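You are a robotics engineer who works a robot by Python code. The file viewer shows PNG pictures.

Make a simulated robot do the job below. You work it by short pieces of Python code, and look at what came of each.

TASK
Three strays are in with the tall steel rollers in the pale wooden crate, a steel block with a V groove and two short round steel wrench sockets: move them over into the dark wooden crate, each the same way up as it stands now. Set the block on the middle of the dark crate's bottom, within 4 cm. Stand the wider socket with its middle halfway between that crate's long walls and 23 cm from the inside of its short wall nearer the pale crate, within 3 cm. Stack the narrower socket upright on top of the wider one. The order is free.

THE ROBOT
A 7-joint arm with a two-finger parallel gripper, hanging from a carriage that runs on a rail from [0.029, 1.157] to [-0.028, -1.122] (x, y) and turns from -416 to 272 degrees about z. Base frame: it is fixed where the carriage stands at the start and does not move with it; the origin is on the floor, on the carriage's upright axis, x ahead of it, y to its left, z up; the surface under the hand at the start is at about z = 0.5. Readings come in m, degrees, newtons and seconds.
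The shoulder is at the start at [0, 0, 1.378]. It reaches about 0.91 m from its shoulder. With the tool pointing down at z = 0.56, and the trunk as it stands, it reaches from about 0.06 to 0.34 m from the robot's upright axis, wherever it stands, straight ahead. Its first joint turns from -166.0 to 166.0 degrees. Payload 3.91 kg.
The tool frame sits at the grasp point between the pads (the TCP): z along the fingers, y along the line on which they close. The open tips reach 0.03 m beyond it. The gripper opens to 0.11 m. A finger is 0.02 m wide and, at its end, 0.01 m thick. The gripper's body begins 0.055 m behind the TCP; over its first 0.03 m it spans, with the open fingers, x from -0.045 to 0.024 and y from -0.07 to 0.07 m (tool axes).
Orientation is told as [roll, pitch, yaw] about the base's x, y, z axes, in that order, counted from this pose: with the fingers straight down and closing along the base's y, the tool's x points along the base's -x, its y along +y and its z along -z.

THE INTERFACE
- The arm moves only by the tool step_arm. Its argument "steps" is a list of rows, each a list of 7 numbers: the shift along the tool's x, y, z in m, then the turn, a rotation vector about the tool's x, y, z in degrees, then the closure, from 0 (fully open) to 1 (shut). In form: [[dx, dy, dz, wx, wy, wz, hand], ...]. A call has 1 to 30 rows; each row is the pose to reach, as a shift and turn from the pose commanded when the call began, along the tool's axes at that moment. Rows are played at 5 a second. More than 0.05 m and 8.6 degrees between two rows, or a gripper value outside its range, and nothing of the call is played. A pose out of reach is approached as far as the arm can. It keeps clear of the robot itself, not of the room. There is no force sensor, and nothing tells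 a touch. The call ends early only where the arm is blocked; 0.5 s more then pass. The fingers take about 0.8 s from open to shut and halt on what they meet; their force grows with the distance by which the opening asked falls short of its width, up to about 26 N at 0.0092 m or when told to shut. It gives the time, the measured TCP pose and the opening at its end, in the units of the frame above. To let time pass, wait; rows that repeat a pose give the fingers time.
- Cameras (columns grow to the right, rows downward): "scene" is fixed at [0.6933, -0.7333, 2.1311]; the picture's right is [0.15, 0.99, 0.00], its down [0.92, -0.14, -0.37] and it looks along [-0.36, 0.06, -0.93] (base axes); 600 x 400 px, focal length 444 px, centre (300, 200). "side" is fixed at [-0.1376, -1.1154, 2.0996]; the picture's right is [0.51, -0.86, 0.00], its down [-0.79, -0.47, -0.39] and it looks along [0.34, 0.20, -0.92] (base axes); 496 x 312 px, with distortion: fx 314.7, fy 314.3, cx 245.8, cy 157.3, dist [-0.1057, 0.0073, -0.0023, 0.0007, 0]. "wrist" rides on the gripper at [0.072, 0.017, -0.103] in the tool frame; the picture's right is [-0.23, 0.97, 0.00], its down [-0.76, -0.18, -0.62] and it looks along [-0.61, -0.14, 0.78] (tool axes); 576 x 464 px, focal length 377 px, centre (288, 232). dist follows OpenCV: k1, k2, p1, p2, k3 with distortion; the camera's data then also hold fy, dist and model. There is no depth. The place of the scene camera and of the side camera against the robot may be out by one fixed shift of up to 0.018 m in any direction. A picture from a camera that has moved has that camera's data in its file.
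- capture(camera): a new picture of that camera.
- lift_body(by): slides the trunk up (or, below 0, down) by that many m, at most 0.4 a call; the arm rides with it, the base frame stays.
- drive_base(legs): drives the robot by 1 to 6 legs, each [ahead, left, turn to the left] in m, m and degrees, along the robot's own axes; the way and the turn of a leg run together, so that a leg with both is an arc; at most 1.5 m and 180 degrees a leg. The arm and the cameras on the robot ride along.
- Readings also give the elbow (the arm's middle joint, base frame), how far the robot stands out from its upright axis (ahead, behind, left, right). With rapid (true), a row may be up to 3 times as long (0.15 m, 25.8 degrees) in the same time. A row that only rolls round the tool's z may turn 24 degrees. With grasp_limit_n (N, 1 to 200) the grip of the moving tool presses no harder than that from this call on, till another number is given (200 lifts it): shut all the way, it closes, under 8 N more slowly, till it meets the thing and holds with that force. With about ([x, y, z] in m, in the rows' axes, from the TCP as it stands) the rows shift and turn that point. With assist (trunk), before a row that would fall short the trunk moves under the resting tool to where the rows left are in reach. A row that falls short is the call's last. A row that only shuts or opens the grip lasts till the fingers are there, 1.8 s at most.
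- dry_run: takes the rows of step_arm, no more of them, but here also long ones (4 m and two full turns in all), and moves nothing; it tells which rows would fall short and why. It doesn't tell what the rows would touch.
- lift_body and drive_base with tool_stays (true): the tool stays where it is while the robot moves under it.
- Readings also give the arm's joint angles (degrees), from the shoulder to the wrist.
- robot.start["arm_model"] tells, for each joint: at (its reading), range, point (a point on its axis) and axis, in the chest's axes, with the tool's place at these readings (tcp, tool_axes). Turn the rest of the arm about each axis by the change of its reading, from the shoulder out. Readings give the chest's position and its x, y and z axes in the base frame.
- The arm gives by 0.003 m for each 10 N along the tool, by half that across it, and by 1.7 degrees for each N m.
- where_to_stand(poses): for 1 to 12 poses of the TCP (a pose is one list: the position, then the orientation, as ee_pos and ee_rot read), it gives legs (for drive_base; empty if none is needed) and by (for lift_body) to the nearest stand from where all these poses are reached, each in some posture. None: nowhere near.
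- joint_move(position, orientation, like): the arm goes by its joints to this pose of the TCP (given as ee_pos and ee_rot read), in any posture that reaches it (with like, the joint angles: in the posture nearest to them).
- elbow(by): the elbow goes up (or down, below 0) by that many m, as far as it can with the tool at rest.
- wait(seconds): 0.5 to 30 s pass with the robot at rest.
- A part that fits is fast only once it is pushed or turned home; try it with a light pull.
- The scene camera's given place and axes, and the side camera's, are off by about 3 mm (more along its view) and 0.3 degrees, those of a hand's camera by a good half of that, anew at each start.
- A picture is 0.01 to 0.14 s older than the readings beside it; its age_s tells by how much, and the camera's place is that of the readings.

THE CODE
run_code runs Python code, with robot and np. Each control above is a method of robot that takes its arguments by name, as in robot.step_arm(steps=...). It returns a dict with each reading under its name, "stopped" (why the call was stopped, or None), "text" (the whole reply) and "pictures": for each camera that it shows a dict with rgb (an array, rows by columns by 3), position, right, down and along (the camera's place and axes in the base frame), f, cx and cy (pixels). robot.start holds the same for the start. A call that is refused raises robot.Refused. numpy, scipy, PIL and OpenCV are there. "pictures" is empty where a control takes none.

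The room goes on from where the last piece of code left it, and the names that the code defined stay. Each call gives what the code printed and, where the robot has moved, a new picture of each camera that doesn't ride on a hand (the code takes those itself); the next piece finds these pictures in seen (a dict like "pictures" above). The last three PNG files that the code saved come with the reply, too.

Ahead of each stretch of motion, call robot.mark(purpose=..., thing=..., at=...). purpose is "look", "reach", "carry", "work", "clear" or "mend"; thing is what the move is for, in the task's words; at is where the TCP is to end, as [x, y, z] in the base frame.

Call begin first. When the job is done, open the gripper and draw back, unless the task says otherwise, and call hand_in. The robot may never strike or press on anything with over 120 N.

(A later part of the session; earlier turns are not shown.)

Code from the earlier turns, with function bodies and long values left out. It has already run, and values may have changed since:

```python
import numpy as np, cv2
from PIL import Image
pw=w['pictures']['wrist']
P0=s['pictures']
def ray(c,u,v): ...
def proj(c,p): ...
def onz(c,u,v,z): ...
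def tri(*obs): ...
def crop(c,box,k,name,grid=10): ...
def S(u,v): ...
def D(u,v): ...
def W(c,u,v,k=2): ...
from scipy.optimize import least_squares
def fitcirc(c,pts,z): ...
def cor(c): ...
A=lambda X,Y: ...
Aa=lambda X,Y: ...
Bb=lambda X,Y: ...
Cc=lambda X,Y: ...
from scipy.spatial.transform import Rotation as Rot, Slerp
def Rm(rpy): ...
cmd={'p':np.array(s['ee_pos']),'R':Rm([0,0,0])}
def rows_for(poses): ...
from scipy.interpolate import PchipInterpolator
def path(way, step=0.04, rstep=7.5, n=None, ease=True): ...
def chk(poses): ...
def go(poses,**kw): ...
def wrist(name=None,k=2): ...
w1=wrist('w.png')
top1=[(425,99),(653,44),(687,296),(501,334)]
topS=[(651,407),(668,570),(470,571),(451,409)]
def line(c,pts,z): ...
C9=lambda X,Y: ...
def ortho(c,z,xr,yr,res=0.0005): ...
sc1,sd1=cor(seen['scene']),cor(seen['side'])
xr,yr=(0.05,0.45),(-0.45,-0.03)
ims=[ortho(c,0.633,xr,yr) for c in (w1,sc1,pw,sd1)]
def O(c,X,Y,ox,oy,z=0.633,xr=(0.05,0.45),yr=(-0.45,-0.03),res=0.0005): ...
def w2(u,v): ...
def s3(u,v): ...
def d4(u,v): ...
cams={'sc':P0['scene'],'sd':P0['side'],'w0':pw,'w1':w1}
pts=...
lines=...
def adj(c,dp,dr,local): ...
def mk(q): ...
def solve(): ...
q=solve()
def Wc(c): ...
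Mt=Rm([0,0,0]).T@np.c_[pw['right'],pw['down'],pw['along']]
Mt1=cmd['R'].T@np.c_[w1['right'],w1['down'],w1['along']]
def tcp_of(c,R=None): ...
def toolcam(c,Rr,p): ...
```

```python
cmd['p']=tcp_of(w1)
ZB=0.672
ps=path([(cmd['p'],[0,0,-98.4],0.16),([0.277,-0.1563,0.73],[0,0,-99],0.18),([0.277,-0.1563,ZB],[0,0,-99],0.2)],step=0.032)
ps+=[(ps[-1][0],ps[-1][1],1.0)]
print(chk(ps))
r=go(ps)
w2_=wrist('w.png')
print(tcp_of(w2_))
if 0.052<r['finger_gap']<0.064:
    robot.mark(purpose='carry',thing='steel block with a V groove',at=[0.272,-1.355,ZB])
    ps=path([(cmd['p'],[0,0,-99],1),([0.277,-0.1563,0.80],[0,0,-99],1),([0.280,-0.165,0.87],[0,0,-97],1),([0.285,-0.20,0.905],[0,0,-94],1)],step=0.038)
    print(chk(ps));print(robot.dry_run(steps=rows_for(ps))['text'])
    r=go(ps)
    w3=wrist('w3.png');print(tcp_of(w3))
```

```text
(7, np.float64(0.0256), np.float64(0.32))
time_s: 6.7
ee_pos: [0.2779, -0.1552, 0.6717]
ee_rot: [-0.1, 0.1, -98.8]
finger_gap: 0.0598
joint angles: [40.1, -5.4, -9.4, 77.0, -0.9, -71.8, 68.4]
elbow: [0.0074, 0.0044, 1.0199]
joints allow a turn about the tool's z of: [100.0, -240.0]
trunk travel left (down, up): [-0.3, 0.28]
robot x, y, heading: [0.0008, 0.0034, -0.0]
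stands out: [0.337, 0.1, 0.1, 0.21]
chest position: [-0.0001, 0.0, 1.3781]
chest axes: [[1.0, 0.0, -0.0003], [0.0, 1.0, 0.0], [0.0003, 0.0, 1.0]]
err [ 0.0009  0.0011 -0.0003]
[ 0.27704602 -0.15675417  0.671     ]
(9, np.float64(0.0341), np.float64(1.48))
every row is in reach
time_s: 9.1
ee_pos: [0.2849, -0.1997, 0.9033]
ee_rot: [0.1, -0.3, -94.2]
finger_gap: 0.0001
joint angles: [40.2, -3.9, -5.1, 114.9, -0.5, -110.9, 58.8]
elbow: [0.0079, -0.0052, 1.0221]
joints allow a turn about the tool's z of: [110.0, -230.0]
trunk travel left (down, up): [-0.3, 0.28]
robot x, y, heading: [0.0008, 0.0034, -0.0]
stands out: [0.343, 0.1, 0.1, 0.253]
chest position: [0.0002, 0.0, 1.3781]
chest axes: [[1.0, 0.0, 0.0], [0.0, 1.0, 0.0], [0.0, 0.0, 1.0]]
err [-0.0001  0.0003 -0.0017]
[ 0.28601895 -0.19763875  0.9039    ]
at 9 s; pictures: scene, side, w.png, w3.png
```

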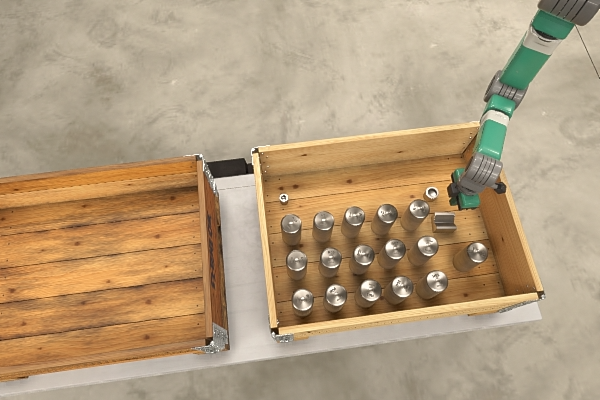

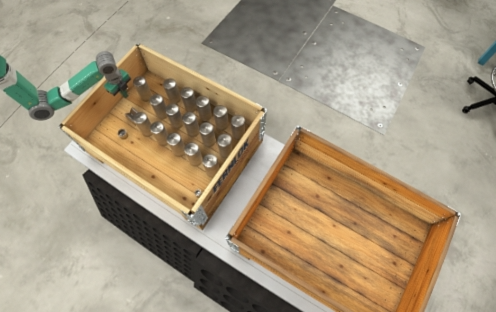

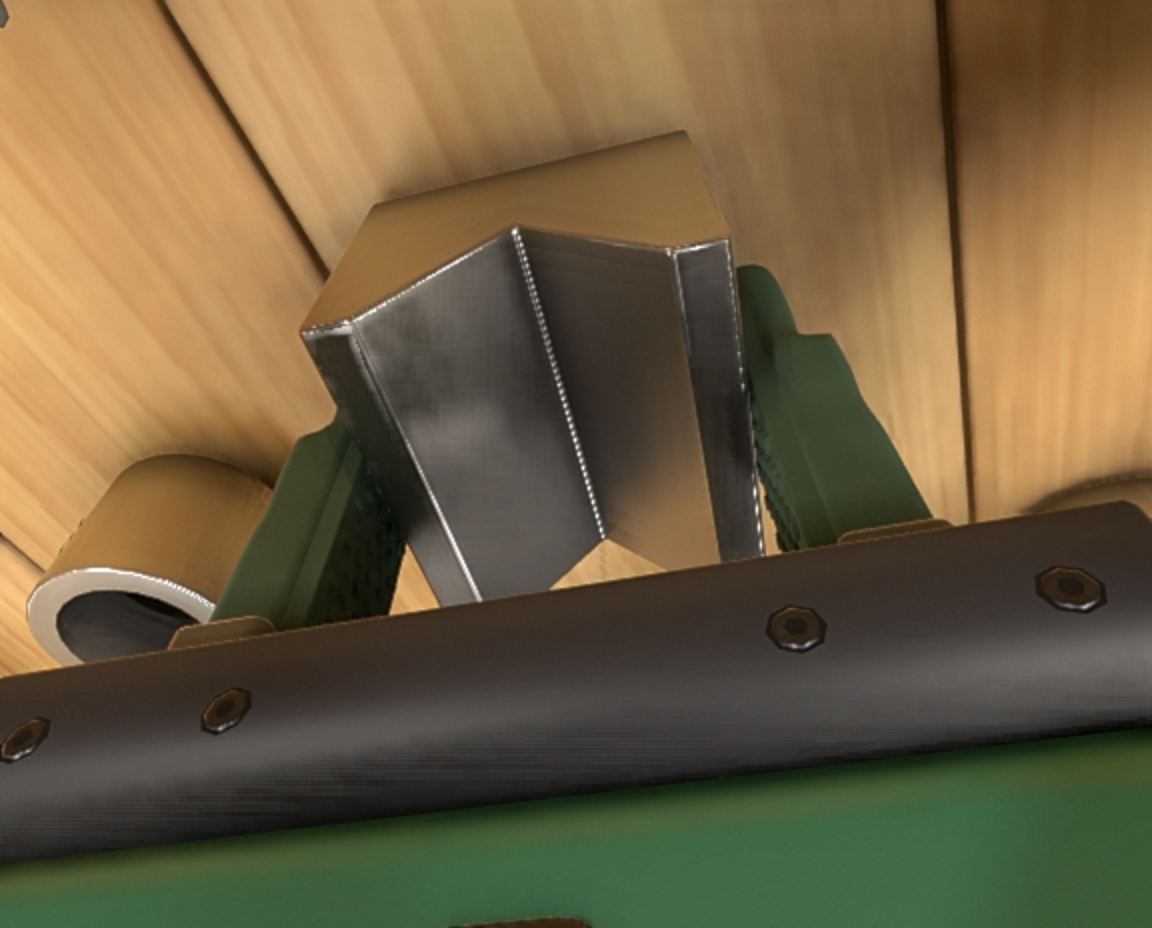

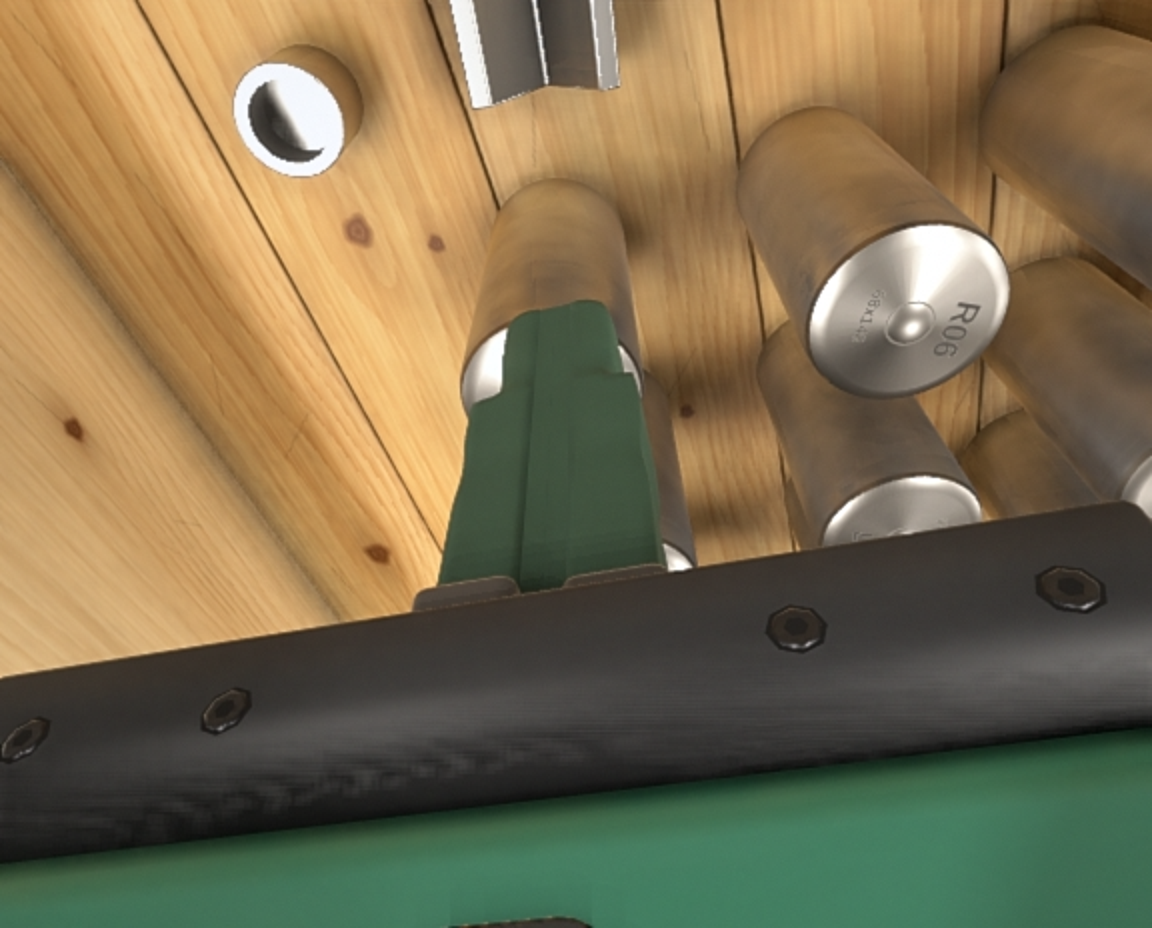

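```python
a1,a2,a3=Wc(w1),Wc(w2_),Wc(w3)
for n,p1,p2 in [('TL',(425,99),(302,332)),('TR',(653,44),(730,238)),('BL',(447,62),(374,206)),('BR',(638,13),(686,130)),('V',(538,57),(516,228)),('Vfar',(589,285),(605,539))]:
    print(n,tri(W(a1,*p1),W(a2,*p2)))
for n,p1,p3 in [('farL',(501,334),(474,109)),('farR',(687,296),(620,87)),('Vfar',(589,285),(548,86)),('knotA',(383,433),(359,231)),('knotB',(476,440),(436,243))]:
    z=0.681 if n[0]=='f' else (0.658 if n[0]=='V' else 0.6314)
    print(n,onz(*W(a1,*p1),z).round(4),onz(*W(a3,*p3),z).round(4))
crop(w2_,(130,50,480,330),4,'a.png',20)
im=[crop(c,(420,195,470,245),14,'b.png') for c in (P0['scene'],seen['scene'])]
Image.fromarray(np.hstack(im)).save('b.png')
```

```text
TL (array([ 0.2542, -0.118 ,  0.6829]), [0.0008, 0.0008])
TR (array([ 0.3114, -0.1262,  0.6856]), [0.0002, 0.0002])
BL (array([ 0.2528, -0.1183,  0.6322]), [0.0008, 0.0008])
BR (array([ 0.3112, -0.1255,  0.6402]), [0.0003, 0.0003])
V (array([ 0.2827, -0.1224,  0.6633]), [0.0006, 0.0006])
Vfar (array([ 0.2718, -0.1895,  0.6615]), [0.0006, 0.0006])
farL [ 0.2429 -0.1859  0.681 ] [ 0.2491 -0.1876  0.681 ]
farR [ 0.3003 -0.1948  0.681 ] [ 0.3072 -0.1971  0.681 ]
Vfar [ 0.2707 -0.1908  0.658 ] [ 0.278  -0.1928  0.658 ]
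knotA [ 0.1616 -0.2335  0.6314] [ 0.1619 -0.2337  0.6314]
knotB [ 0.1966 -0.2513  0.6314] [ 0.1969 -0.2511  0.6314]
at 9 s; pictures: a.png, b.png
```

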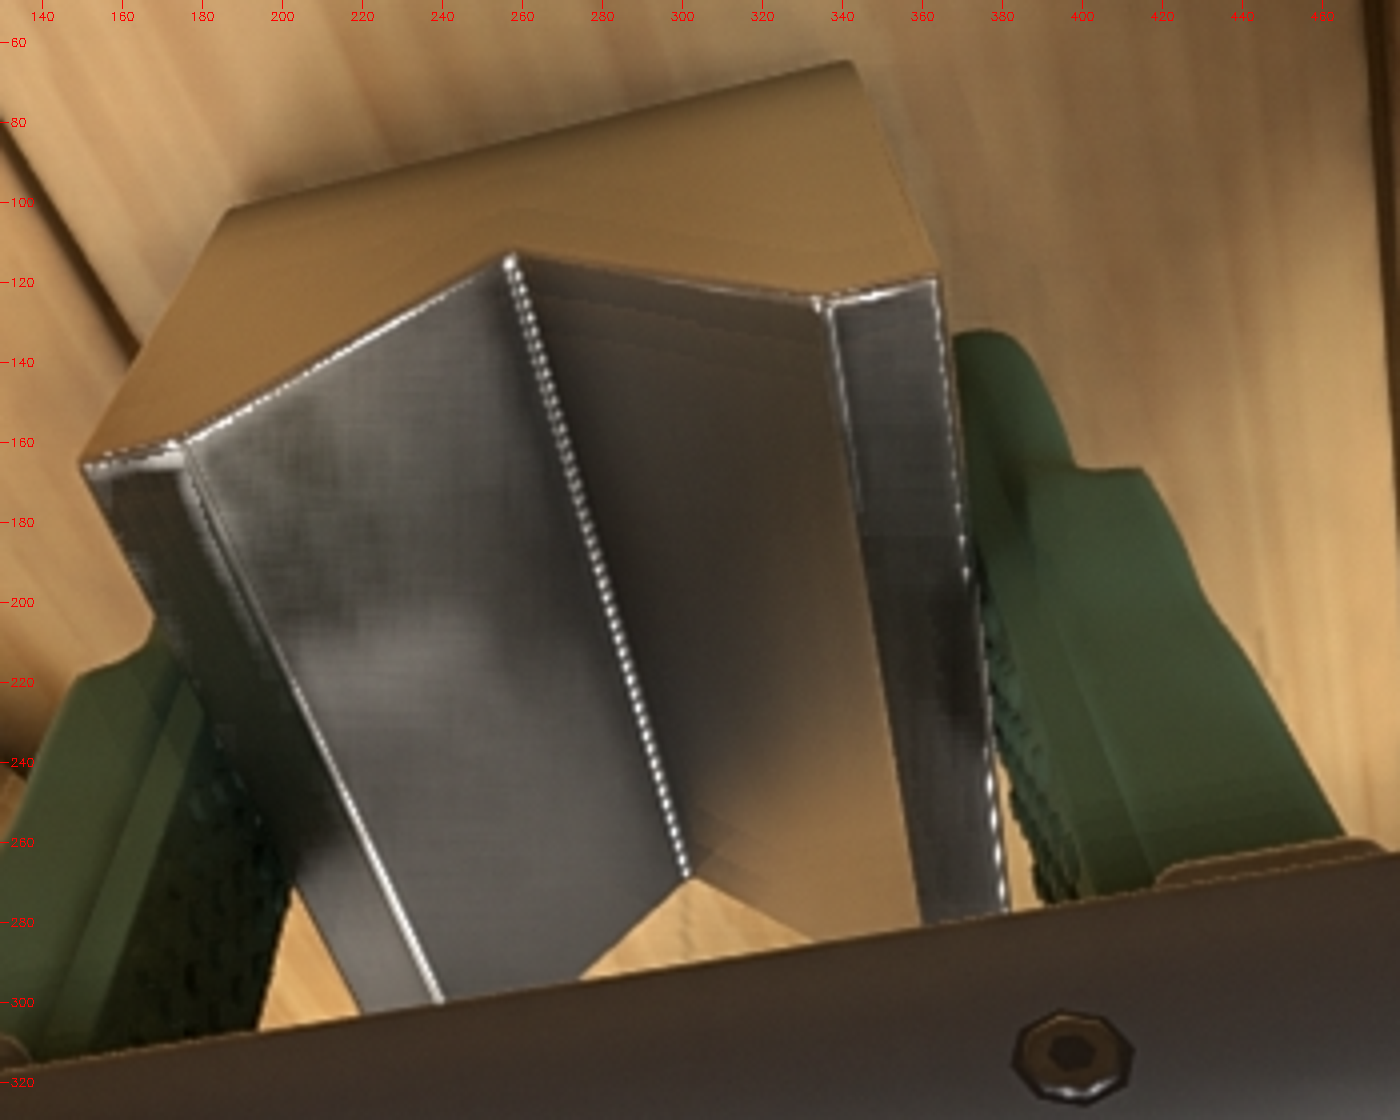

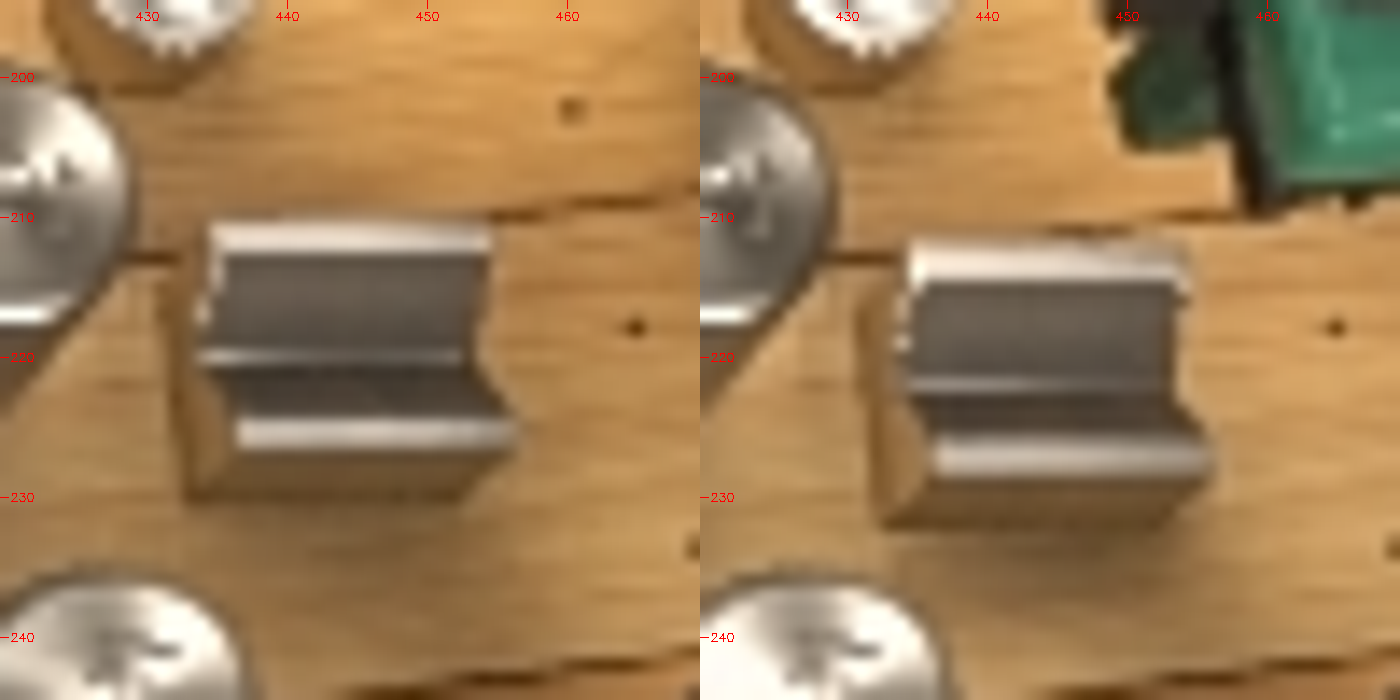

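```python
def dark_center(c,u,v,r=7):
    u0,v0=int(round(u)),int(round(v));g=c['rgb'].astype(float)[...,1]
    x0,y0=max(u0-r,0),max(v0-r,0)
    p=g[y0:v0+r+1,x0:u0+r+1];bg=np.percentile(p,75);wt=np.clip(bg-p-0.35*(bg-p.min()),0,None)
    yy,xx=np.mgrid[y0:y0+p.shape[0],x0:x0+p.shape[1]]
    return ((xx*wt).sum()/wt.sum(),(yy*wt).sum()/wt.sum())
def seam(c,p0,p1,n=8,r=5):
    g=cv2.GaussianBlur(c['rgb'].astype(np.float32)[...,0],(0,0),0.6);p0=np.array(w2(*p0));p1=np.array(w2(*p1));d=(p1-p0)/np.linalg.norm(p1-p0);nn=np.array([-d[1],d[0]]);out=[]
    for t in np.linspace(0,1,n):
        m=p0+t*(p1-p0);ss=np.linspace(-r,r,8*r+1)
        pr=np.mean([cv2.remap(g,(m[0]+k*d[0]+ss*nn[0]).astype(np.float32)[None],(m[1]+k*d[1]+ss*nn[1]).astype(np.float32)[None],cv2.INTER_CUBIC,borderMode=cv2.BORDER_REPLICATE)[0] for k in (-2,-1,0,1,2)],0)
        wt=np.clip(pr.min()+0.5*(np.median(pr)-pr.min())-pr,0,None);out.append(tuple(m+nn*(ss*wt).sum()/wt.sum()))
    return out
cams['w2']=w2_;cams['w3']=w3
D_={n:ob for n,k,ob in pts}
D_['knotA']['w1']=dark_center(w1,*w2(383,433),10);D_['knotA']['w3']=dark_center(w3,*w2(359,231),10)
D_['knotB']['w1']=dark_center(w1,*w2(476,440));D_['knotB']['w3']=dark_center(w3,*w2(436,243))
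D_['nail']['w1']=dark_center(w1,*w2(64,15))
D_['knot2']['w3']=dark_center(w3,*w2(376,553),9)
pts.append(('knotC','F',{'w0':dark_center(pw,*w2(766,327)),'w3':dark_center(w3,*w2(686,411),6)}))
pts.append(('R06','R',{'w3':w2(909,322),'sc':A(385,757)}))
D_['wide']['w3']=w2(290,119)
lines=[{'w0':seam(pw,(10,188),(40,183),2)+seam(pw,(260,132),(300,124),2)+seam(pw,(470,89),(550,71),2)+seam(pw,(710,35),(825,9),3),'w1':seam(w1,(369,8),(415,108),3)+seam(w1,(527,346),(546,391),2),'w2':seam(w2_,(170,8),(320,268),5),'w3':seam(w3,(476,135),(495,198),3)},
{'w0':seam(pw,(432,352),(540,331),3),'w1':seam(w1,(798,8),(831,235),5),'w2':seam(w2_,(942,10),(969,510),6),'w3':seam(w3,(719,8),(736,150),4)},
{'w1':seam(w1,(8,96),(245,406),5),'w3':seam(w3,(158,8),(436,545),8)}]
q=solve()
crop(w3,(100,0,330,110),6,'a.png',10)
```

```text
knotA [ 0.1594 -0.2331  0.6321] [('w1', [0.5, 0.2]), ('sc', [0.4, 0.0]), ('sd', [-0.1, 0.1]), ('w3', [-0.5, 0.1])]
knotB [ 0.1952 -0.2509  0.6321] [('w1', [0.0, -0.0]), ('sd', [0.0, -0.0]), ('w3', [-0.1, 0.0])]
nail [ 0.1508 -0.0646  0.6321] [('w1', [-0.1, 0.0]), ('sc', [0.1, 0.1]), ('sd', [0.2, 0.2])]
knot2 [ 0.0644 -0.4477  0.6321] [('sc', [0.3, -0.1]), ('sd', [0.2, 0.0]), ('w3', [0.0, 0.4])]
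knot3 [ 0.0536 -0.6472  0.6321] [('sc', [0.2, 0.0]), ('sd', [0.2, 0.2])]
dk1 [ 0.029  -1.0983  0.6321] [('sc', [0.1, -0.0]), ('sd', [0.2, 0.1])]
dk3 [ 0.3895 -1.1971  0.6321] [('sc', [0.2, 0.0]), ('sd', [0.2, 0.2])]
dk4 [ 0.5032 -1.2048  0.6322] [('sc', [-0.0, 0.3]), ('sd', [-0.3, 0.4])]
R13 [ 0.2476 -0.4851  0.7804] [('w0', [0.2, -0.1]), ('sc', [-0.3, 0.0]), ('sd', [-0.0, -0.1])]
R12 [ 0.2554 -0.3777  0.7798] [('w0', [0.2, 0.2]), ('sc', [-0.3, -0.2])]
R11 [ 0.2559 -0.2711  0.7802] [('w0', [-0.0, -0.1]), ('sc', [0.0, 0.1])]
R07 [ 0.3748 -0.3808  0.7798] [('w0', [0.2, 0.2]), ('sc', [-0.3, -0.0]), ('sd', [-0.2, 0.0])]
R08 [ 0.3775 -0.4818  0.7795] [('w0', [0.4, 0.4]), ('sc', [-0.6, -0.3]), ('sd', [-0.2, -0.2])]
R14 [ 0.2484 -0.5862  0.7805] [('w0', [-0.0, -0.3]), ('sc', [-0.1, 0.2]), ('sd', [0.1, -0.3])]
R15 [ 0.2419 -0.6919  0.7799] [('sc', [-0.2, -0.1]), ('sd', [-0.2, -0.3])]
R1 [ 0.4929 -0.2779  0.7801] [('sc', [-0.2, 0.2]), ('sd', [-0.4, -0.1])]
wide [ 0.1692 -0.1716  0.6691] [('w1', [0.2, -0.8]), ('sc', [0.4, -0.0]), ('sd', [-0.1, -0.1]), ('w3', [-0.2, 1.5])]
narrow [ 0.1065 -0.6986  0.6723] [('sc', [-0.0, 0.0]), ('sd', [-0.0, -0.0])]
dc1 [-0.0061 -0.9658  0.8279] [('sc', [-0.1, -0.2]), ('sd', [0.0, -0.3])]
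dc2 [ 0.5555 -0.9817  0.828 ] [('sc', [0.3, 0.1]), ('sd', [0.3, 0.4])]
dc3 [ 0.5406 -1.7468  0.8279] [('sd', [-0.0, -0.0])]
pc1 [-0.0037 -0.7626  0.8279] [('sc', [-0.0, 0.0])]
pc2 [ 0.5576 -0.7768  0.8279] [('sc', [-0.0, 0.0])]
b0 [ 0.2519 -0.1173  0.681 ] [('w1', [-0.1, -0.1]), ('sc', [-0.2, 0.2])]
b1 [ 0.31   -0.1267  0.6809] [('w1', [-0.0, 0.1]), ('sc', [0.2, 0.0])]
b2 [ 0.2991 -0.1944  0.6809] [('w1', [0.1, 0.0]), ('sc', [0.1, -0.1])]
b3 [ 0.2416 -0.1856  0.681 ] [('w1', [-0.1, 0.0]), ('sc', [-0.0, 0.1])]
knotC [ 0.315  -0.3326  0.6326] [('w0', [-2.5, -48.5]), ('w3', [5.4, -44.4])]
R06 [ 0.3809 -0.2735  0.7794] [('w3', [0.2, 0.3]), ('sc', [0.3, -0.2])]
line 0 w0 0.6; line 0 w0 0.3; line 0 w0 0.1; line 0 w0 -0.1; line 0 w0 -0.2; line 0 w0 -0.2; line 0 w0 -0.4; line 0 w0 -0.5; line 0 w0 -0.7; line 0 w1 -0.2; line 0 w1 -0.2; line 0 w1 -0.3; line 0 w1 -0.2; line 0 w1 -0.2; line 0 w2 0.5; line 0 w2 0.4; line 0 w2 0.4; line 0 w2 0.4; line 0 w2 0.2; line 0 w3 0.1; line 0 w3 0.1; line 0 w3 0.0; line 1 w0 -0.1; line 1 w0 0.2; line 1 w0 -0.3; line 1 w1 -0.2; line 1 w1 -0.3; line 1 w1 -0.3; line 1 w1 -0.3; line 1 w1 -0.3; line 1 w2 -0.0; line 1 w2 0.1; line 1 w2 -0.1; line 1 w2 -0.1; line 1 w2 -0.2; line 1 w2 -0.2; line 1 w3 0.7; line 1 w3 0.7; line 1 w3 0.5; line 1 w3 0.4; line 2 w1 -0.2; line 2 w1 -0.2; line 2 w1 -0.2; line 2 w1 -0.4; line 2 w1 -0.4; line 2 w3 2.5; line 2 w3 1.3; line 2 w3 0.1; line 2 w3 -0.7; line 2 w3 -0.8; line 2 w3 -0.9; line 2 w3 -1.1; line 2 w3 3.9; 
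[[ 0.0007 -0.0005 -0.0002]
 [ 0.0033 -0.0028 -0.0024]
 [-0.0012  0.0002  0.0005]
 [ 0.0017  0.0044  0.0008]
 [ 0.0009 -0.0017 -0.0011]
 [ 0.0027  0.0004 -0.0047]
 [-0.0053 -0.0034  0.0034]]
z [0.6321 0.681  0.6691 0.8279] [0.0021 0.0026 0.0028 0.004 ]
at 9 s; pictures: a.png
```

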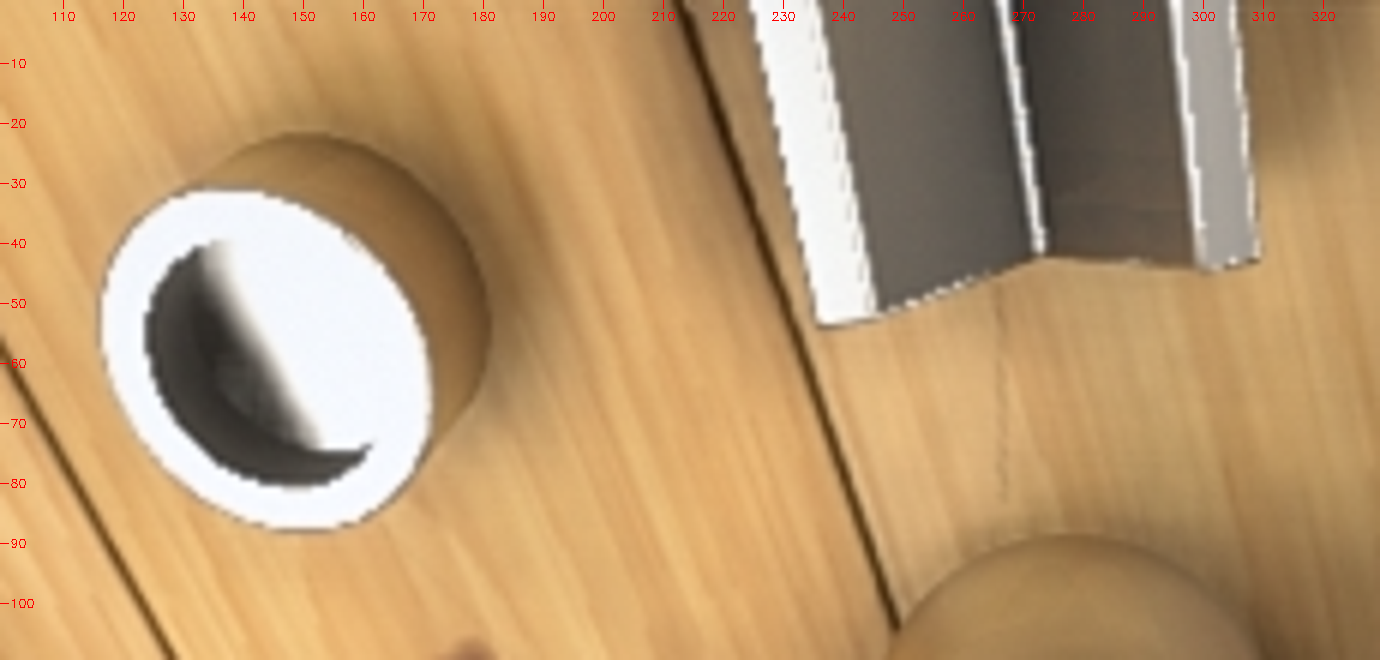

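```python
pts=[p for p in pts if p[0]!='knotC']
lines[2]['w3']=lines[2]['w3'][2:7]
C6=lambda X,Y:(100+(X+.5)/6-.5,(Y+.5)/6-.5)
out3=[(98,320),(125,235),(200,188),(280,200),(360,245),(415,320),(432,400),(405,485),(350,526),(290,532),(200,500),(125,415)]
fc=fitcirc(w3,[C6(*p) for p in out3],0.67);print(fc)
D_['wide']['w3']=tuple(proj(w3,[*fc[0][:2],0.67])[0])
q=solve()
a1,a2,a3=Wc(w1),Wc(w2_),Wc(w3)
zb=q[22]
fL=onz(a3,*C6(818,329),zb);fR=onz(a3,*C6(1261,263),zb);eL=onz(a3,*C6(748,0),zb);eR=onz(a3,*C6(1243,0),zb)
print(fL,fR,eL,eR,np.linalg.norm(fL-fR))
for d in (eL-fL,eR-fR): print(np.degrees(np.arctan2(d[0],d[1])))
d=fR-fL;print(np.degrees(np.arctan2(-d[1],d[0])))
t=toolcam(Wc(pw),Rm([0,0,0]),tcp_of(pw,Rm([0,0,0])))
print([onz(*W(t,*p),0.03).round(4)[:2] for p in [(291,365),(329,437),(850,244),(851,331)]])
```

```text
(array([ 0.168 , -0.1737,  0.0226]), np.float64(0.0004))
knotA [ 0.1597 -0.2342  0.6318] [('w1', [0.7, 0.0]), ('sc', [0.2, -0.0]), ('sd', [-0.0, 0.2]), ('w3', [-0.7, 0.1])]
knotB [ 0.1955 -0.2522  0.6318] [('w1', [0.2, -0.1]), ('sd', [0.1, 0.1]), ('w3', [-0.2, 0.0])]
nail [ 0.1513 -0.0654  0.6318] [('w1', [-0.1, 0.0]), ('sc', [0.1, 0.2]), ('sd', [0.2, 0.2])]
knot2 [ 0.0648 -0.4486  0.6318] [('sc', [0.2, -0.1]), ('sd', [0.2, 0.1]), ('w3', [0.1, -0.0])]
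knot3 [ 0.0546 -0.6475  0.6318] [('sc', [0.2, 0.0]), ('sd', [0.1, 0.2])]
dk1 [ 0.0304 -1.0985  0.6318] [('sc', [0.2, -0.0]), ('sd', [0.2, 0.1])]
dk3 [ 0.391  -1.1968  0.6318] [('sc', [0.2, 0.0]), ('sd', [0.2, 0.2])]
dk4 [ 0.5046 -1.2044  0.6318] [('sc', [-0.0, 0.3]), ('sd', [-0.3, 0.4])]
R13 [ 0.2485 -0.4849  0.7799] [('w0', [0.1, -0.1]), ('sc', [-0.2, 0.1]), ('sd', [-0.1, -0.1])]
R12 [ 0.2564 -0.3771  0.7795] [('w0', [0.1, 0.1]), ('sc', [-0.1, -0.2])]
R11 [ 0.257  -0.2704  0.7802] [('w0', [-0.2, -0.2]), ('sc', [0.4, 0.1])]
R07 [ 0.3759 -0.3805  0.7797] [('w0', [0.0, -0.0]), ('sc', [-0.2, 0.1]), ('sd', [-0.2, -0.1])]
R08 [ 0.3786 -0.4816  0.7794] [('w0', [0.3, 0.2]), ('sc', [-0.6, -0.2]), ('sd', [-0.2, -0.3])]
R14 [ 0.2491 -0.5861  0.78  ] [('w0', [-0.1, -0.3]), ('sc', [-0.0, 0.2]), ('sd', [0.1, -0.3])]
R15 [ 0.243  -0.6919  0.7796] [('sc', [-0.2, -0.1]), ('sd', [-0.2, -0.3])]
R1 [ 0.4934 -0.2779  0.7798] [('sc', [-0.2, 0.2]), ('sd', [-0.4, -0.1])]
wide [ 0.1692 -0.1728  0.6689] [('w1', [0.1, -0.3]), ('sc', [0.1, -0.1]), ('sd', [-0.1, -0.0]), ('w3', [0.0, 0.4])]
narrow [ 0.1075 -0.6988  0.672 ] [('sc', [-0.0, 0.0]), ('sd', [-0.0, -0.0])]
dc1 [-0.0048 -0.9658  0.8275] [('sc', [-0.1, -0.2]), ('sd', [0.1, -0.3])]
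dc2 [ 0.5567 -0.9811  0.8276] [('sc', [0.2, 0.1]), ('sd', [0.2, 0.4])]
dc3 [ 0.5428 -1.7465  0.8275] [('sd', [-0.0, -0.0])]
pc1 [-0.0025 -0.7627  0.8275] [('sc', [0.0, -0.0])]
pc2 [ 0.5586 -0.7762  0.8275] [('sc', [0.0, 0.0])]
b0 [ 0.2526 -0.1181  0.6816] [('w1', [-0.1, -0.1]), ('sc', [-0.2, 0.2])]
b1 [ 0.3106 -0.1276  0.6816] [('w1', [0.0, 0.1]), ('sc', [0.1, 0.0])]
b2 [ 0.2996 -0.1952  0.6815] [('w1', [0.1, -0.0]), ('sc', [0.0, -0.2])]
b3 [ 0.2422 -0.1863  0.6816] [('w1', [-0.1, 0.0]), ('sc', [-0.0, 0.1])]
R06 [ 0.3814 -0.2745  0.7795] [('w3', [0.2, 0.0]), ('sc', [0.0, -0.2])]
line 0 w0 0.2; line 0 w0 -0.0; line 0 w0 0.0; line 0 w0 -0.1; line 0 w0 0.0; line 0 w0 0.0; line 0 w0 0.1; line 0 w0 0.1; line 0 w0 -0.1; line 0 w1 -0.1; line 0 w1 -0.2; line 0 w1 -0.3; line 0 w1 -0.5; line 0 w1 -0.6; line 0 w2 0.4; line 0 w2 0.4; line 0 w2 0.3; line 0 w2 0.2; line 0 w2 0.0; line 0 w3 0.1; line 0 w3 0.0; line 0 w3 -0.0; line 1 w0 -0.2; line 1 w0 0.2; line 1 w0 -0.2; line 1 w1 -0.2; line 1 w1 -0.3; line 1 w1 -0.3; line 1 w1 -0.4; line 1 w1 -0.5; line 1 w2 0.1; line 1 w2 0.2; line 1 w2 -0.1; line 1 w2 -0.1; line 1 w2 -0.3; line 1 w2 -0.4; line 1 w3 0.8; line 1 w3 0.7; line 1 w3 0.5; line 1 w3 0.4; line 2 w1 -0.1; line 2 w1 -0.1; line 2 w1 -0.1; line 2 w1 -0.1; line 2 w1 -0.2; line 2 w3 0.8; line 2 w3 0.0; line 2 w3 -0.0; line 2 w3 -0.1; line 2 w3 -0.1; 
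[[ 0.0009 -0.0002 -0.0005]
 [ 0.0025 -0.0023 -0.0011]
 [-0.0013  0.      0.0007]
 [ 0.0007  0.0043  0.0016]
 [ 0.0016 -0.0014 -0.001 ]
 [ 0.001   0.0006 -0.0028]
 [-0.004  -0.002   0.0025]]
z [0.6318 0.6816 0.6689 0.8275] [0.002  0.0025 0.0027 0.0039]
[ 0.24756628 -0.1882137   0.6815716 ] [ 0.30627836 -0.19790425  0.6815716 ] [ 0.25356433 -0.15057173  0.6815716 ] [ 0.31188261 -0.16858098  0.6815716 ] 0.05950643719074091
9.053675881661313
10.819855584780422
9.37228859655421
[array([ 0.0088, -0.0557]), array([-0.0099, -0.0558]), array([0.0094, 0.0554]), array([-0.0088,  0.0555])]
at 9 s; pictures: none, as the robot has not moved
```

```python
robot.mark(purpose='mend',thing='steel block with a V groove',at=[0.2827,-0.1593,0.666])
ZB=0.6665;B=np.array([0.2827,-0.1593,ZB]);YB=-99.7
ps=path([(cmd['p'],[0,0,-94],0.25),([0.2832,-0.168,0.85],[0,0,-98],0.22),([B[0],B[1],0.77],[0,0,YB],0.22),(B,[0,0,YB],0.22)],step=0.034)
ps+=[(ps[-1][0],ps[-1][1],1.0)]*3
print(chk(ps))
r=go(ps,grasp_limit_n=200)
w4=wrist('w4.png');print(tcp_of(w4))
if 0.052<r['finger_gap']<0.064:
    ps=[(B+[0,0,dz],cmd['R'],1) for dz in (0.002,0.005,0.009,0.014,0.019,0.022)]
    r=go(ps)
    w5=wrist('w5.png');print(tcp_of(w5))
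```

```text
(13, np.float64(0.0298), np.float64(1.96))
time_s: 12.4
ee_pos: [0.282, -0.1593, 0.6649]
ee_rot: [-0.1, 0.0, -99.7]
finger_gap: 0.0598
joint angles: [41.4, -4.2, -10.6, 74.5, -0.9, -70.4, 69.1]
elbow: [0.0121, -0.0033, 1.0201]
joints allow a turn about the tool's z of: [100.0, -240.0]
trunk travel left (down, up): [-0.3, 0.28]
robot x, y, heading: [0.0008, 0.0034, -0.0]
stands out: [0.341, 0.1, 0.1, 0.213]
chest position: [0.0002, 0.0, 1.3777]
chest axes: [[1.0, 0.0, 0.0], [0.0, 1.0, 0.0], [0.0, 0.0, 1.0]]
err [-0.0007  0.     -0.0016]
[ 0.28121181 -0.15860633  0.6645    ]
time_s: 14.7
ee_pos: [0.2843, -0.1581, 0.6868]
ee_rot: [-0.1, 0.0, -99.6]
finger_gap: 0.0598
joint angles: [41.2, -5.5, -10.4, 80.1, -1.1, -74.7, 69.0]
elbow: [0.0092, 0.0006, 1.023]
joints allow a turn about the tool's z of: [100.0, -240.0]
trunk travel left (down, up): [-0.3, 0.28]
robot x, y, heading: [0.0008, 0.0034, -0.0]
stands out: [0.343, 0.1, 0.1, 0.212]
chest position: [-0.0001, 0.0001, 1.3776]
chest axes: [[1.0, 0.0, -0.0003], [0.0, 1.0, 0.0002], [0.0003, -0.0002, 1.0]]
err [ 0.0016  0.0012 -0.0017]
[ 0.28301181 -0.15900633  0.6877    ]
at 15 s; pictures: scene, side, w4.png, w5.png
```

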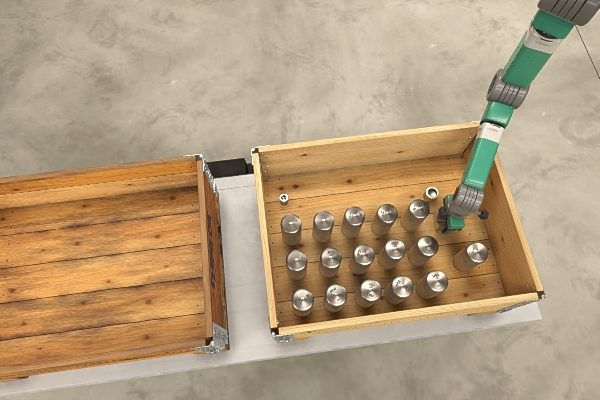

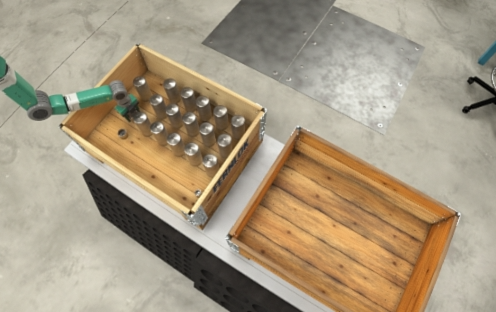

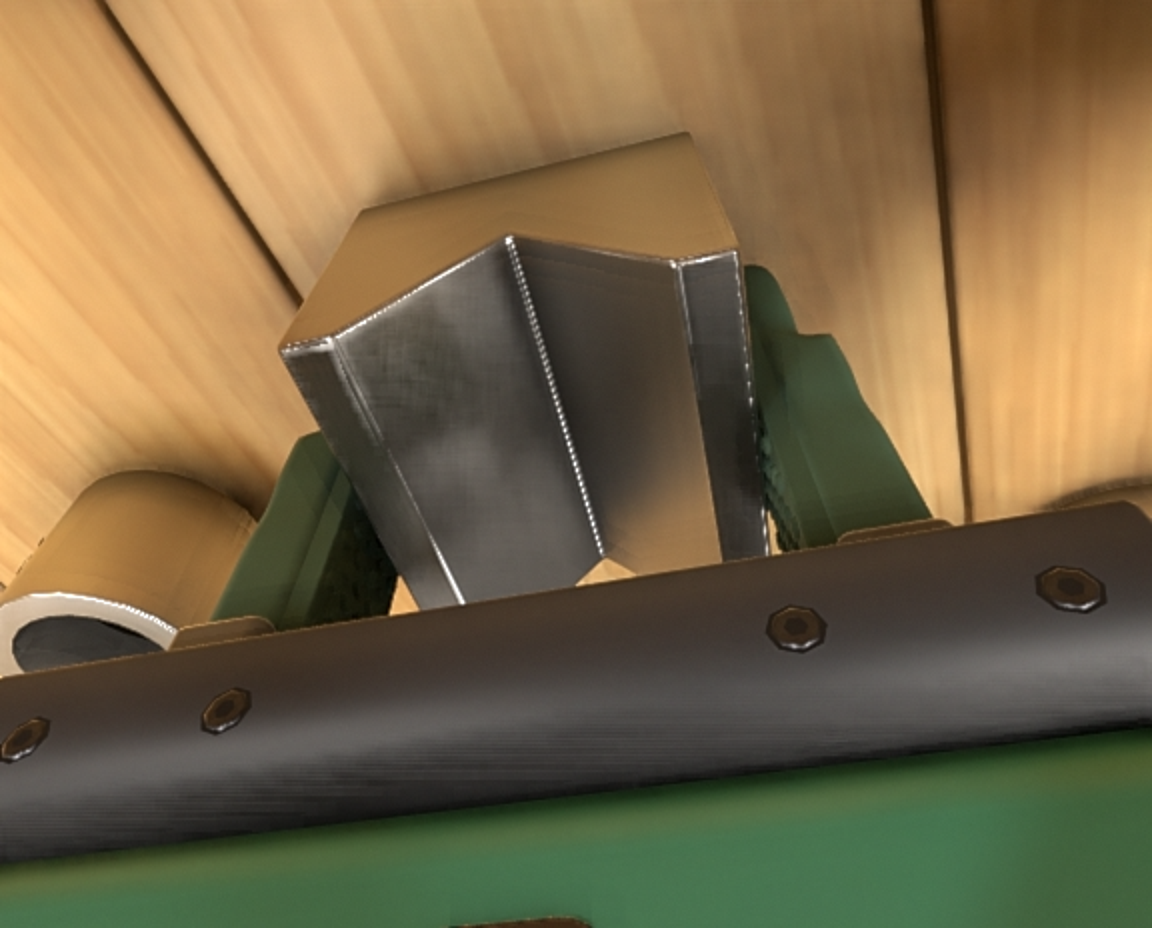

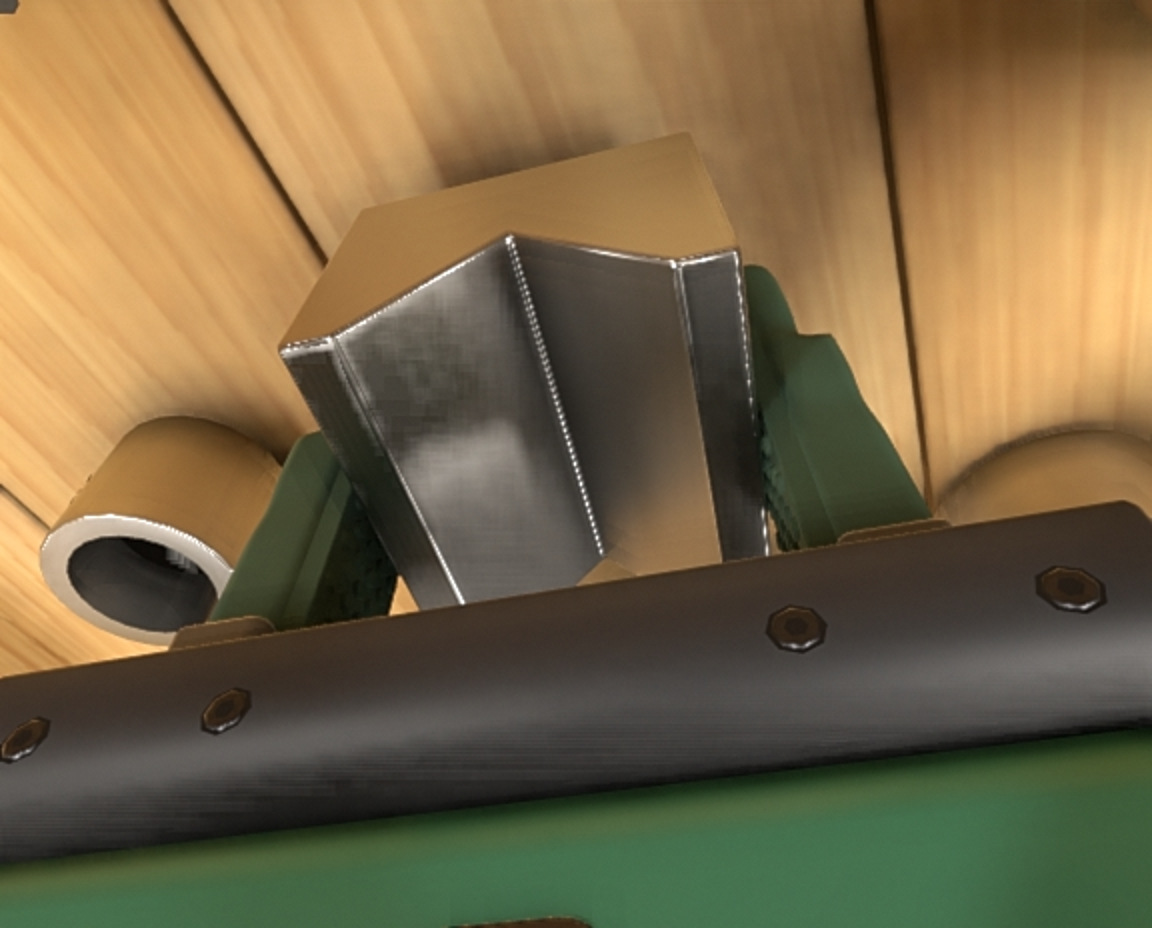

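```python
def shift(c1,c2,box):
    x0,y0,x1,y1=box
    f=lambda c:cv2.Laplacian(cv2.GaussianBlur(c['rgb'][y0:y1,x0:x1].astype(np.float32).mean(2),(0,0),1.0),cv2.CV_32F)
    a,b=f(c1),f(c2);m=cv2.matchTemplate(b,a[6:-6,6:-6],cv2.TM_CCOEFF_NORMED)
    m=cv2.resize(m,None,fx=10,fy=10,interpolation=cv2.INTER_CUBIC);j,i=np.unravel_index(m.argmax(),m.shape)
    return (round((i+.5)/10-.5-6,2),round((j+.5)/10-.5-6,2),round(float(m.max()),2))
BOX=[(130,155,190,195),(325,110,385,150),(235,105,280,145)]
w6=wrist()
for c in (w5,w6): print([shift(w4,c,b) for b in BOX],tcp_of(c))
for c,s1,s2 in ((w2_,((170,8),(320,268)),((942,10),(969,510))),(w4,((112,8),(292,291)),((929,10),(967,510))),(w5,((165,8),(315,255)),((870,10),(926,490)))):
    a=Wc(c);L1=seam(c,*s1,6);L2=seam(c,*s2,6)
    for z in (0.632,):
        k=[np.polyfit(*np.array([onz(a,*uv,z)[1::-1] for uv in L]).T,1) for L in (L1,L2)]
        x=[np.polyval(kk,-0.16) for kk in k];print(np.round(x,4),round(x[1]-x[0],4),a['position'][2]-z)
```

```text
[(np.float64(0.05), np.float64(0.05), 0.96), (np.float64(0.15), np.float64(0.05), 0.94), (np.float64(0.05), np.float64(-0.25), 0.97)] [ 0.28301181 -0.15900633  0.6877    ]
[(np.float64(0.05), np.float64(0.05), 0.96), (np.float64(0.15), np.float64(0.05), 0.95), (np.float64(0.05), np.float64(-0.25), 0.97)] [ 0.28301181 -0.15900633  0.6877    ]
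[0.2351 0.3539] 0.1188 0.14186807556653858
[0.2354 0.3549] 0.1195 0.1353713560229729
[0.235  0.3542] 0.1192 0.15856858631747917
at 15 s; pictures: none, as the robot has not moved
```

```python
def spath(way,N):
    # minimum-jerk-like timing along a smooth path
    Pp=np.array([w[0] for w in way],float);E=np.array([w[1] for w in way],float);G=np.array([w[2] for w in way],float)
    seg=np.maximum(np.linalg.norm(np.diff(Pp,axis=0),axis=1),np.linalg.norm(np.diff(E,axis=0),axis=1)*0.005)
    t=np.r_[0,np.cumsum(np.maximum(seg,1e-5))];f=PchipInterpolator(t,np.c_[Pp,E,G])
    k=(np.arange(N)+0.5)/N;wt=np.minimum(1,np.sin(np.pi*k)*1.35);u=np.cumsum(wt)/wt.sum()*t[-1]
    return [(x[:3],Rm(x[3:6]),float(np.clip(x[6],0,1))) for x in f(u)]
robot.mark(purpose='carry',thing='steel block with a V groove',at=[0.269,-1.356,ZB])
ps=spath([(cmd['p'],[0,0,YB],1),([0.283,-0.1595,0.80],[0,0,-99],1),([0.286,-0.172,0.865],[0,0,-96],1),([0.290,-0.215,0.897],[0,0,-92],1)],15)
print(chk(ps));print(robot.dry_run(steps=rows_for(ps))['text'])
r=go(ps)
w7=wrist('w.png');print([shift(w4,w7,b) for b in BOX],tcp_of(w7))
```

```text
(15, np.float64(0.0219), np.float64(1.31))
every row is in reach
time_s: 18.1
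ee_pos: [0.2906, -0.2159, 0.8964]
ee_rot: [-0.1, 0.1, -92.2]
finger_gap: 0.0598
joint angles: [41.9, -1.8, -5.3, 111.5, -0.2, -109.7, 55.6]
elbow: [0.0252, -0.0112, 1.0221]
joints allow a turn about the tool's z of: [110.0, -220.0]
trunk travel left (down, up): [-0.3, 0.28]
robot x, y, heading: [0.0008, 0.0034, -0.0]
stands out: [0.348, 0.1, 0.1, 0.269]
chest position: [-0.0002, 0.0003, 1.3776]
chest axes: [[1.0, 0.0, -0.0004], [0.0, 1.0, 0.0003], [0.0004, -0.0003, 1.0]]
err [ 0.0006 -0.0009 -0.0006]
[(np.float64(-0.15), np.float64(0.05), 0.84), (np.float64(0.15), np.float64(-0.05), 0.84), (np.float64(0.05), np.float64(-0.55), 0.9)] [ 0.29179759 -0.21506285  0.8962    ]
at 18 s; pictures: scene, side, w.png
```

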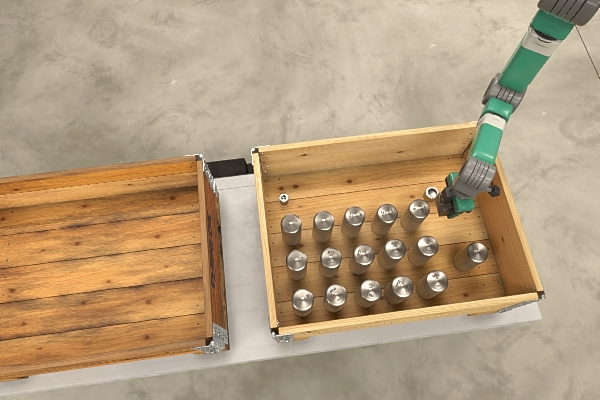

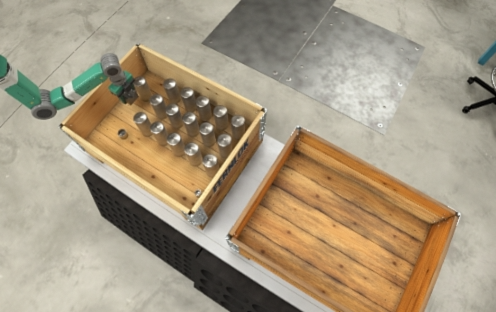

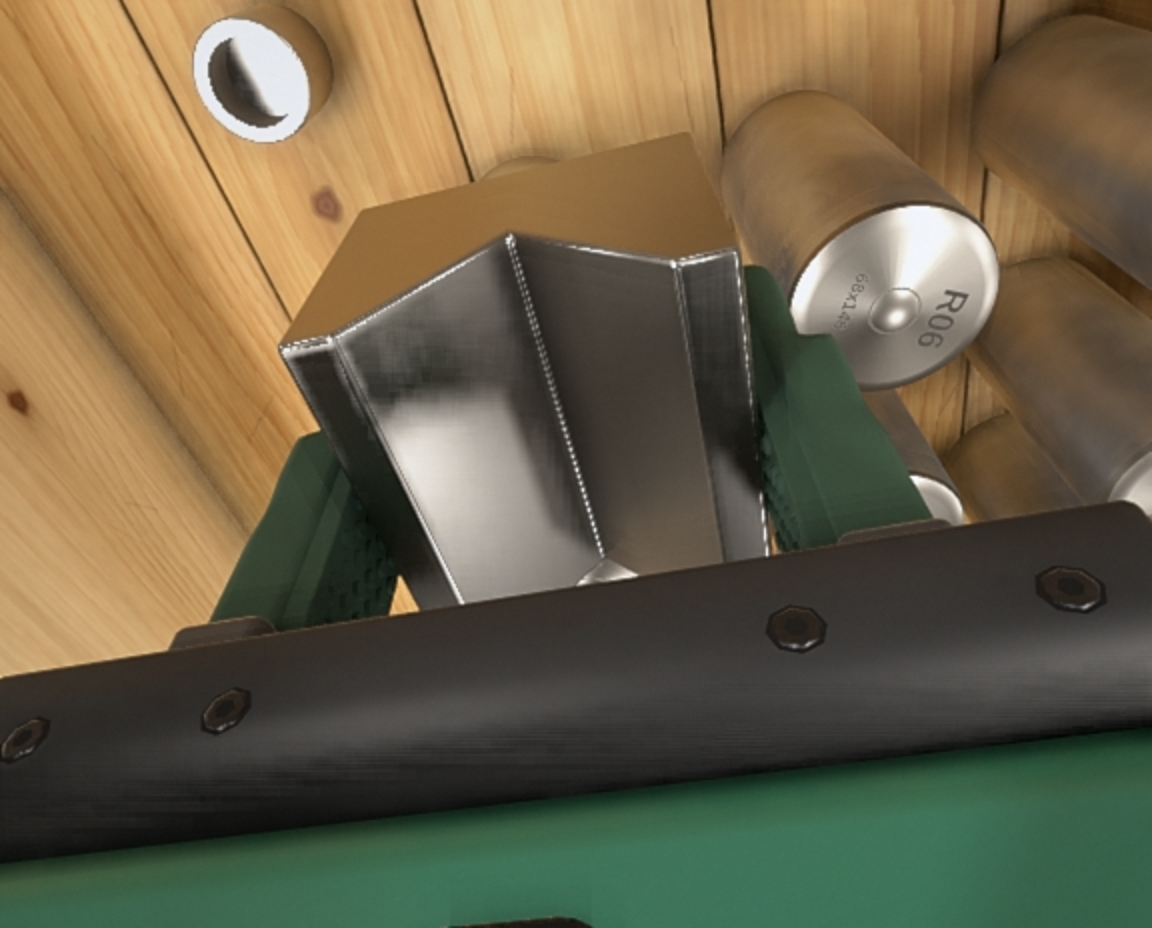

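```python
def drive(dy):
    b0=np.array(r['robot x, y, heading']);e0=np.array(r['ee_pos'])
    rr=robot.drive_base(legs=[[0.025*dy,dy,0]]);print(rr['text'])
    b1=np.array(rr['robot x, y, heading'])
    print('base moved',b1-b0,'ee moved',np.array(rr['ee_pos'])-e0)
    return rr
r=drive(-1.07)
w8=wrist('w.png');print([shift(w4,w8,b) for b in BOX],tcp_of(w8))
```

```text
time_s: 23.8
ee_pos: [0.2711, -1.273, 0.8954]
ee_rot: [0.0, 0.0, -90.6]
finger_gap: 0.0598
joint angles: [41.9, -1.8, -5.3, 111.4, -0.2, -109.6, 55.6]
elbow: [-0.0048, -1.0818, 1.0182]
trunk travel left (down, up): [-0.3, 0.28]
robot x, y, heading: [-0.0255, -1.0675, 1.6]
stands out: [0.349, 0.1, 0.1, 0.269]
chest position: [-0.027, -1.0665, 1.3777]
chest axes: [[0.9996, 0.029, -0.0003], [-0.029, 0.9996, 0.0004], [0.0003, -0.0004, 1.0]]
base moved [-0.0263 -1.0709  1.6   ] ee moved [-1.9500e-02 -1.0571e+00 -1.0000e-03]
[(np.float64(6.35), np.float64(-3.85), 0.43), (np.float64(0.05), np.float64(-0.45), 0.68), (np.float64(-0.35), np.float64(-0.05), 0.7)] [ 0.26969759 -1.27236285  0.895     ]
at 24 s; pictures: scene, side, w.png
```

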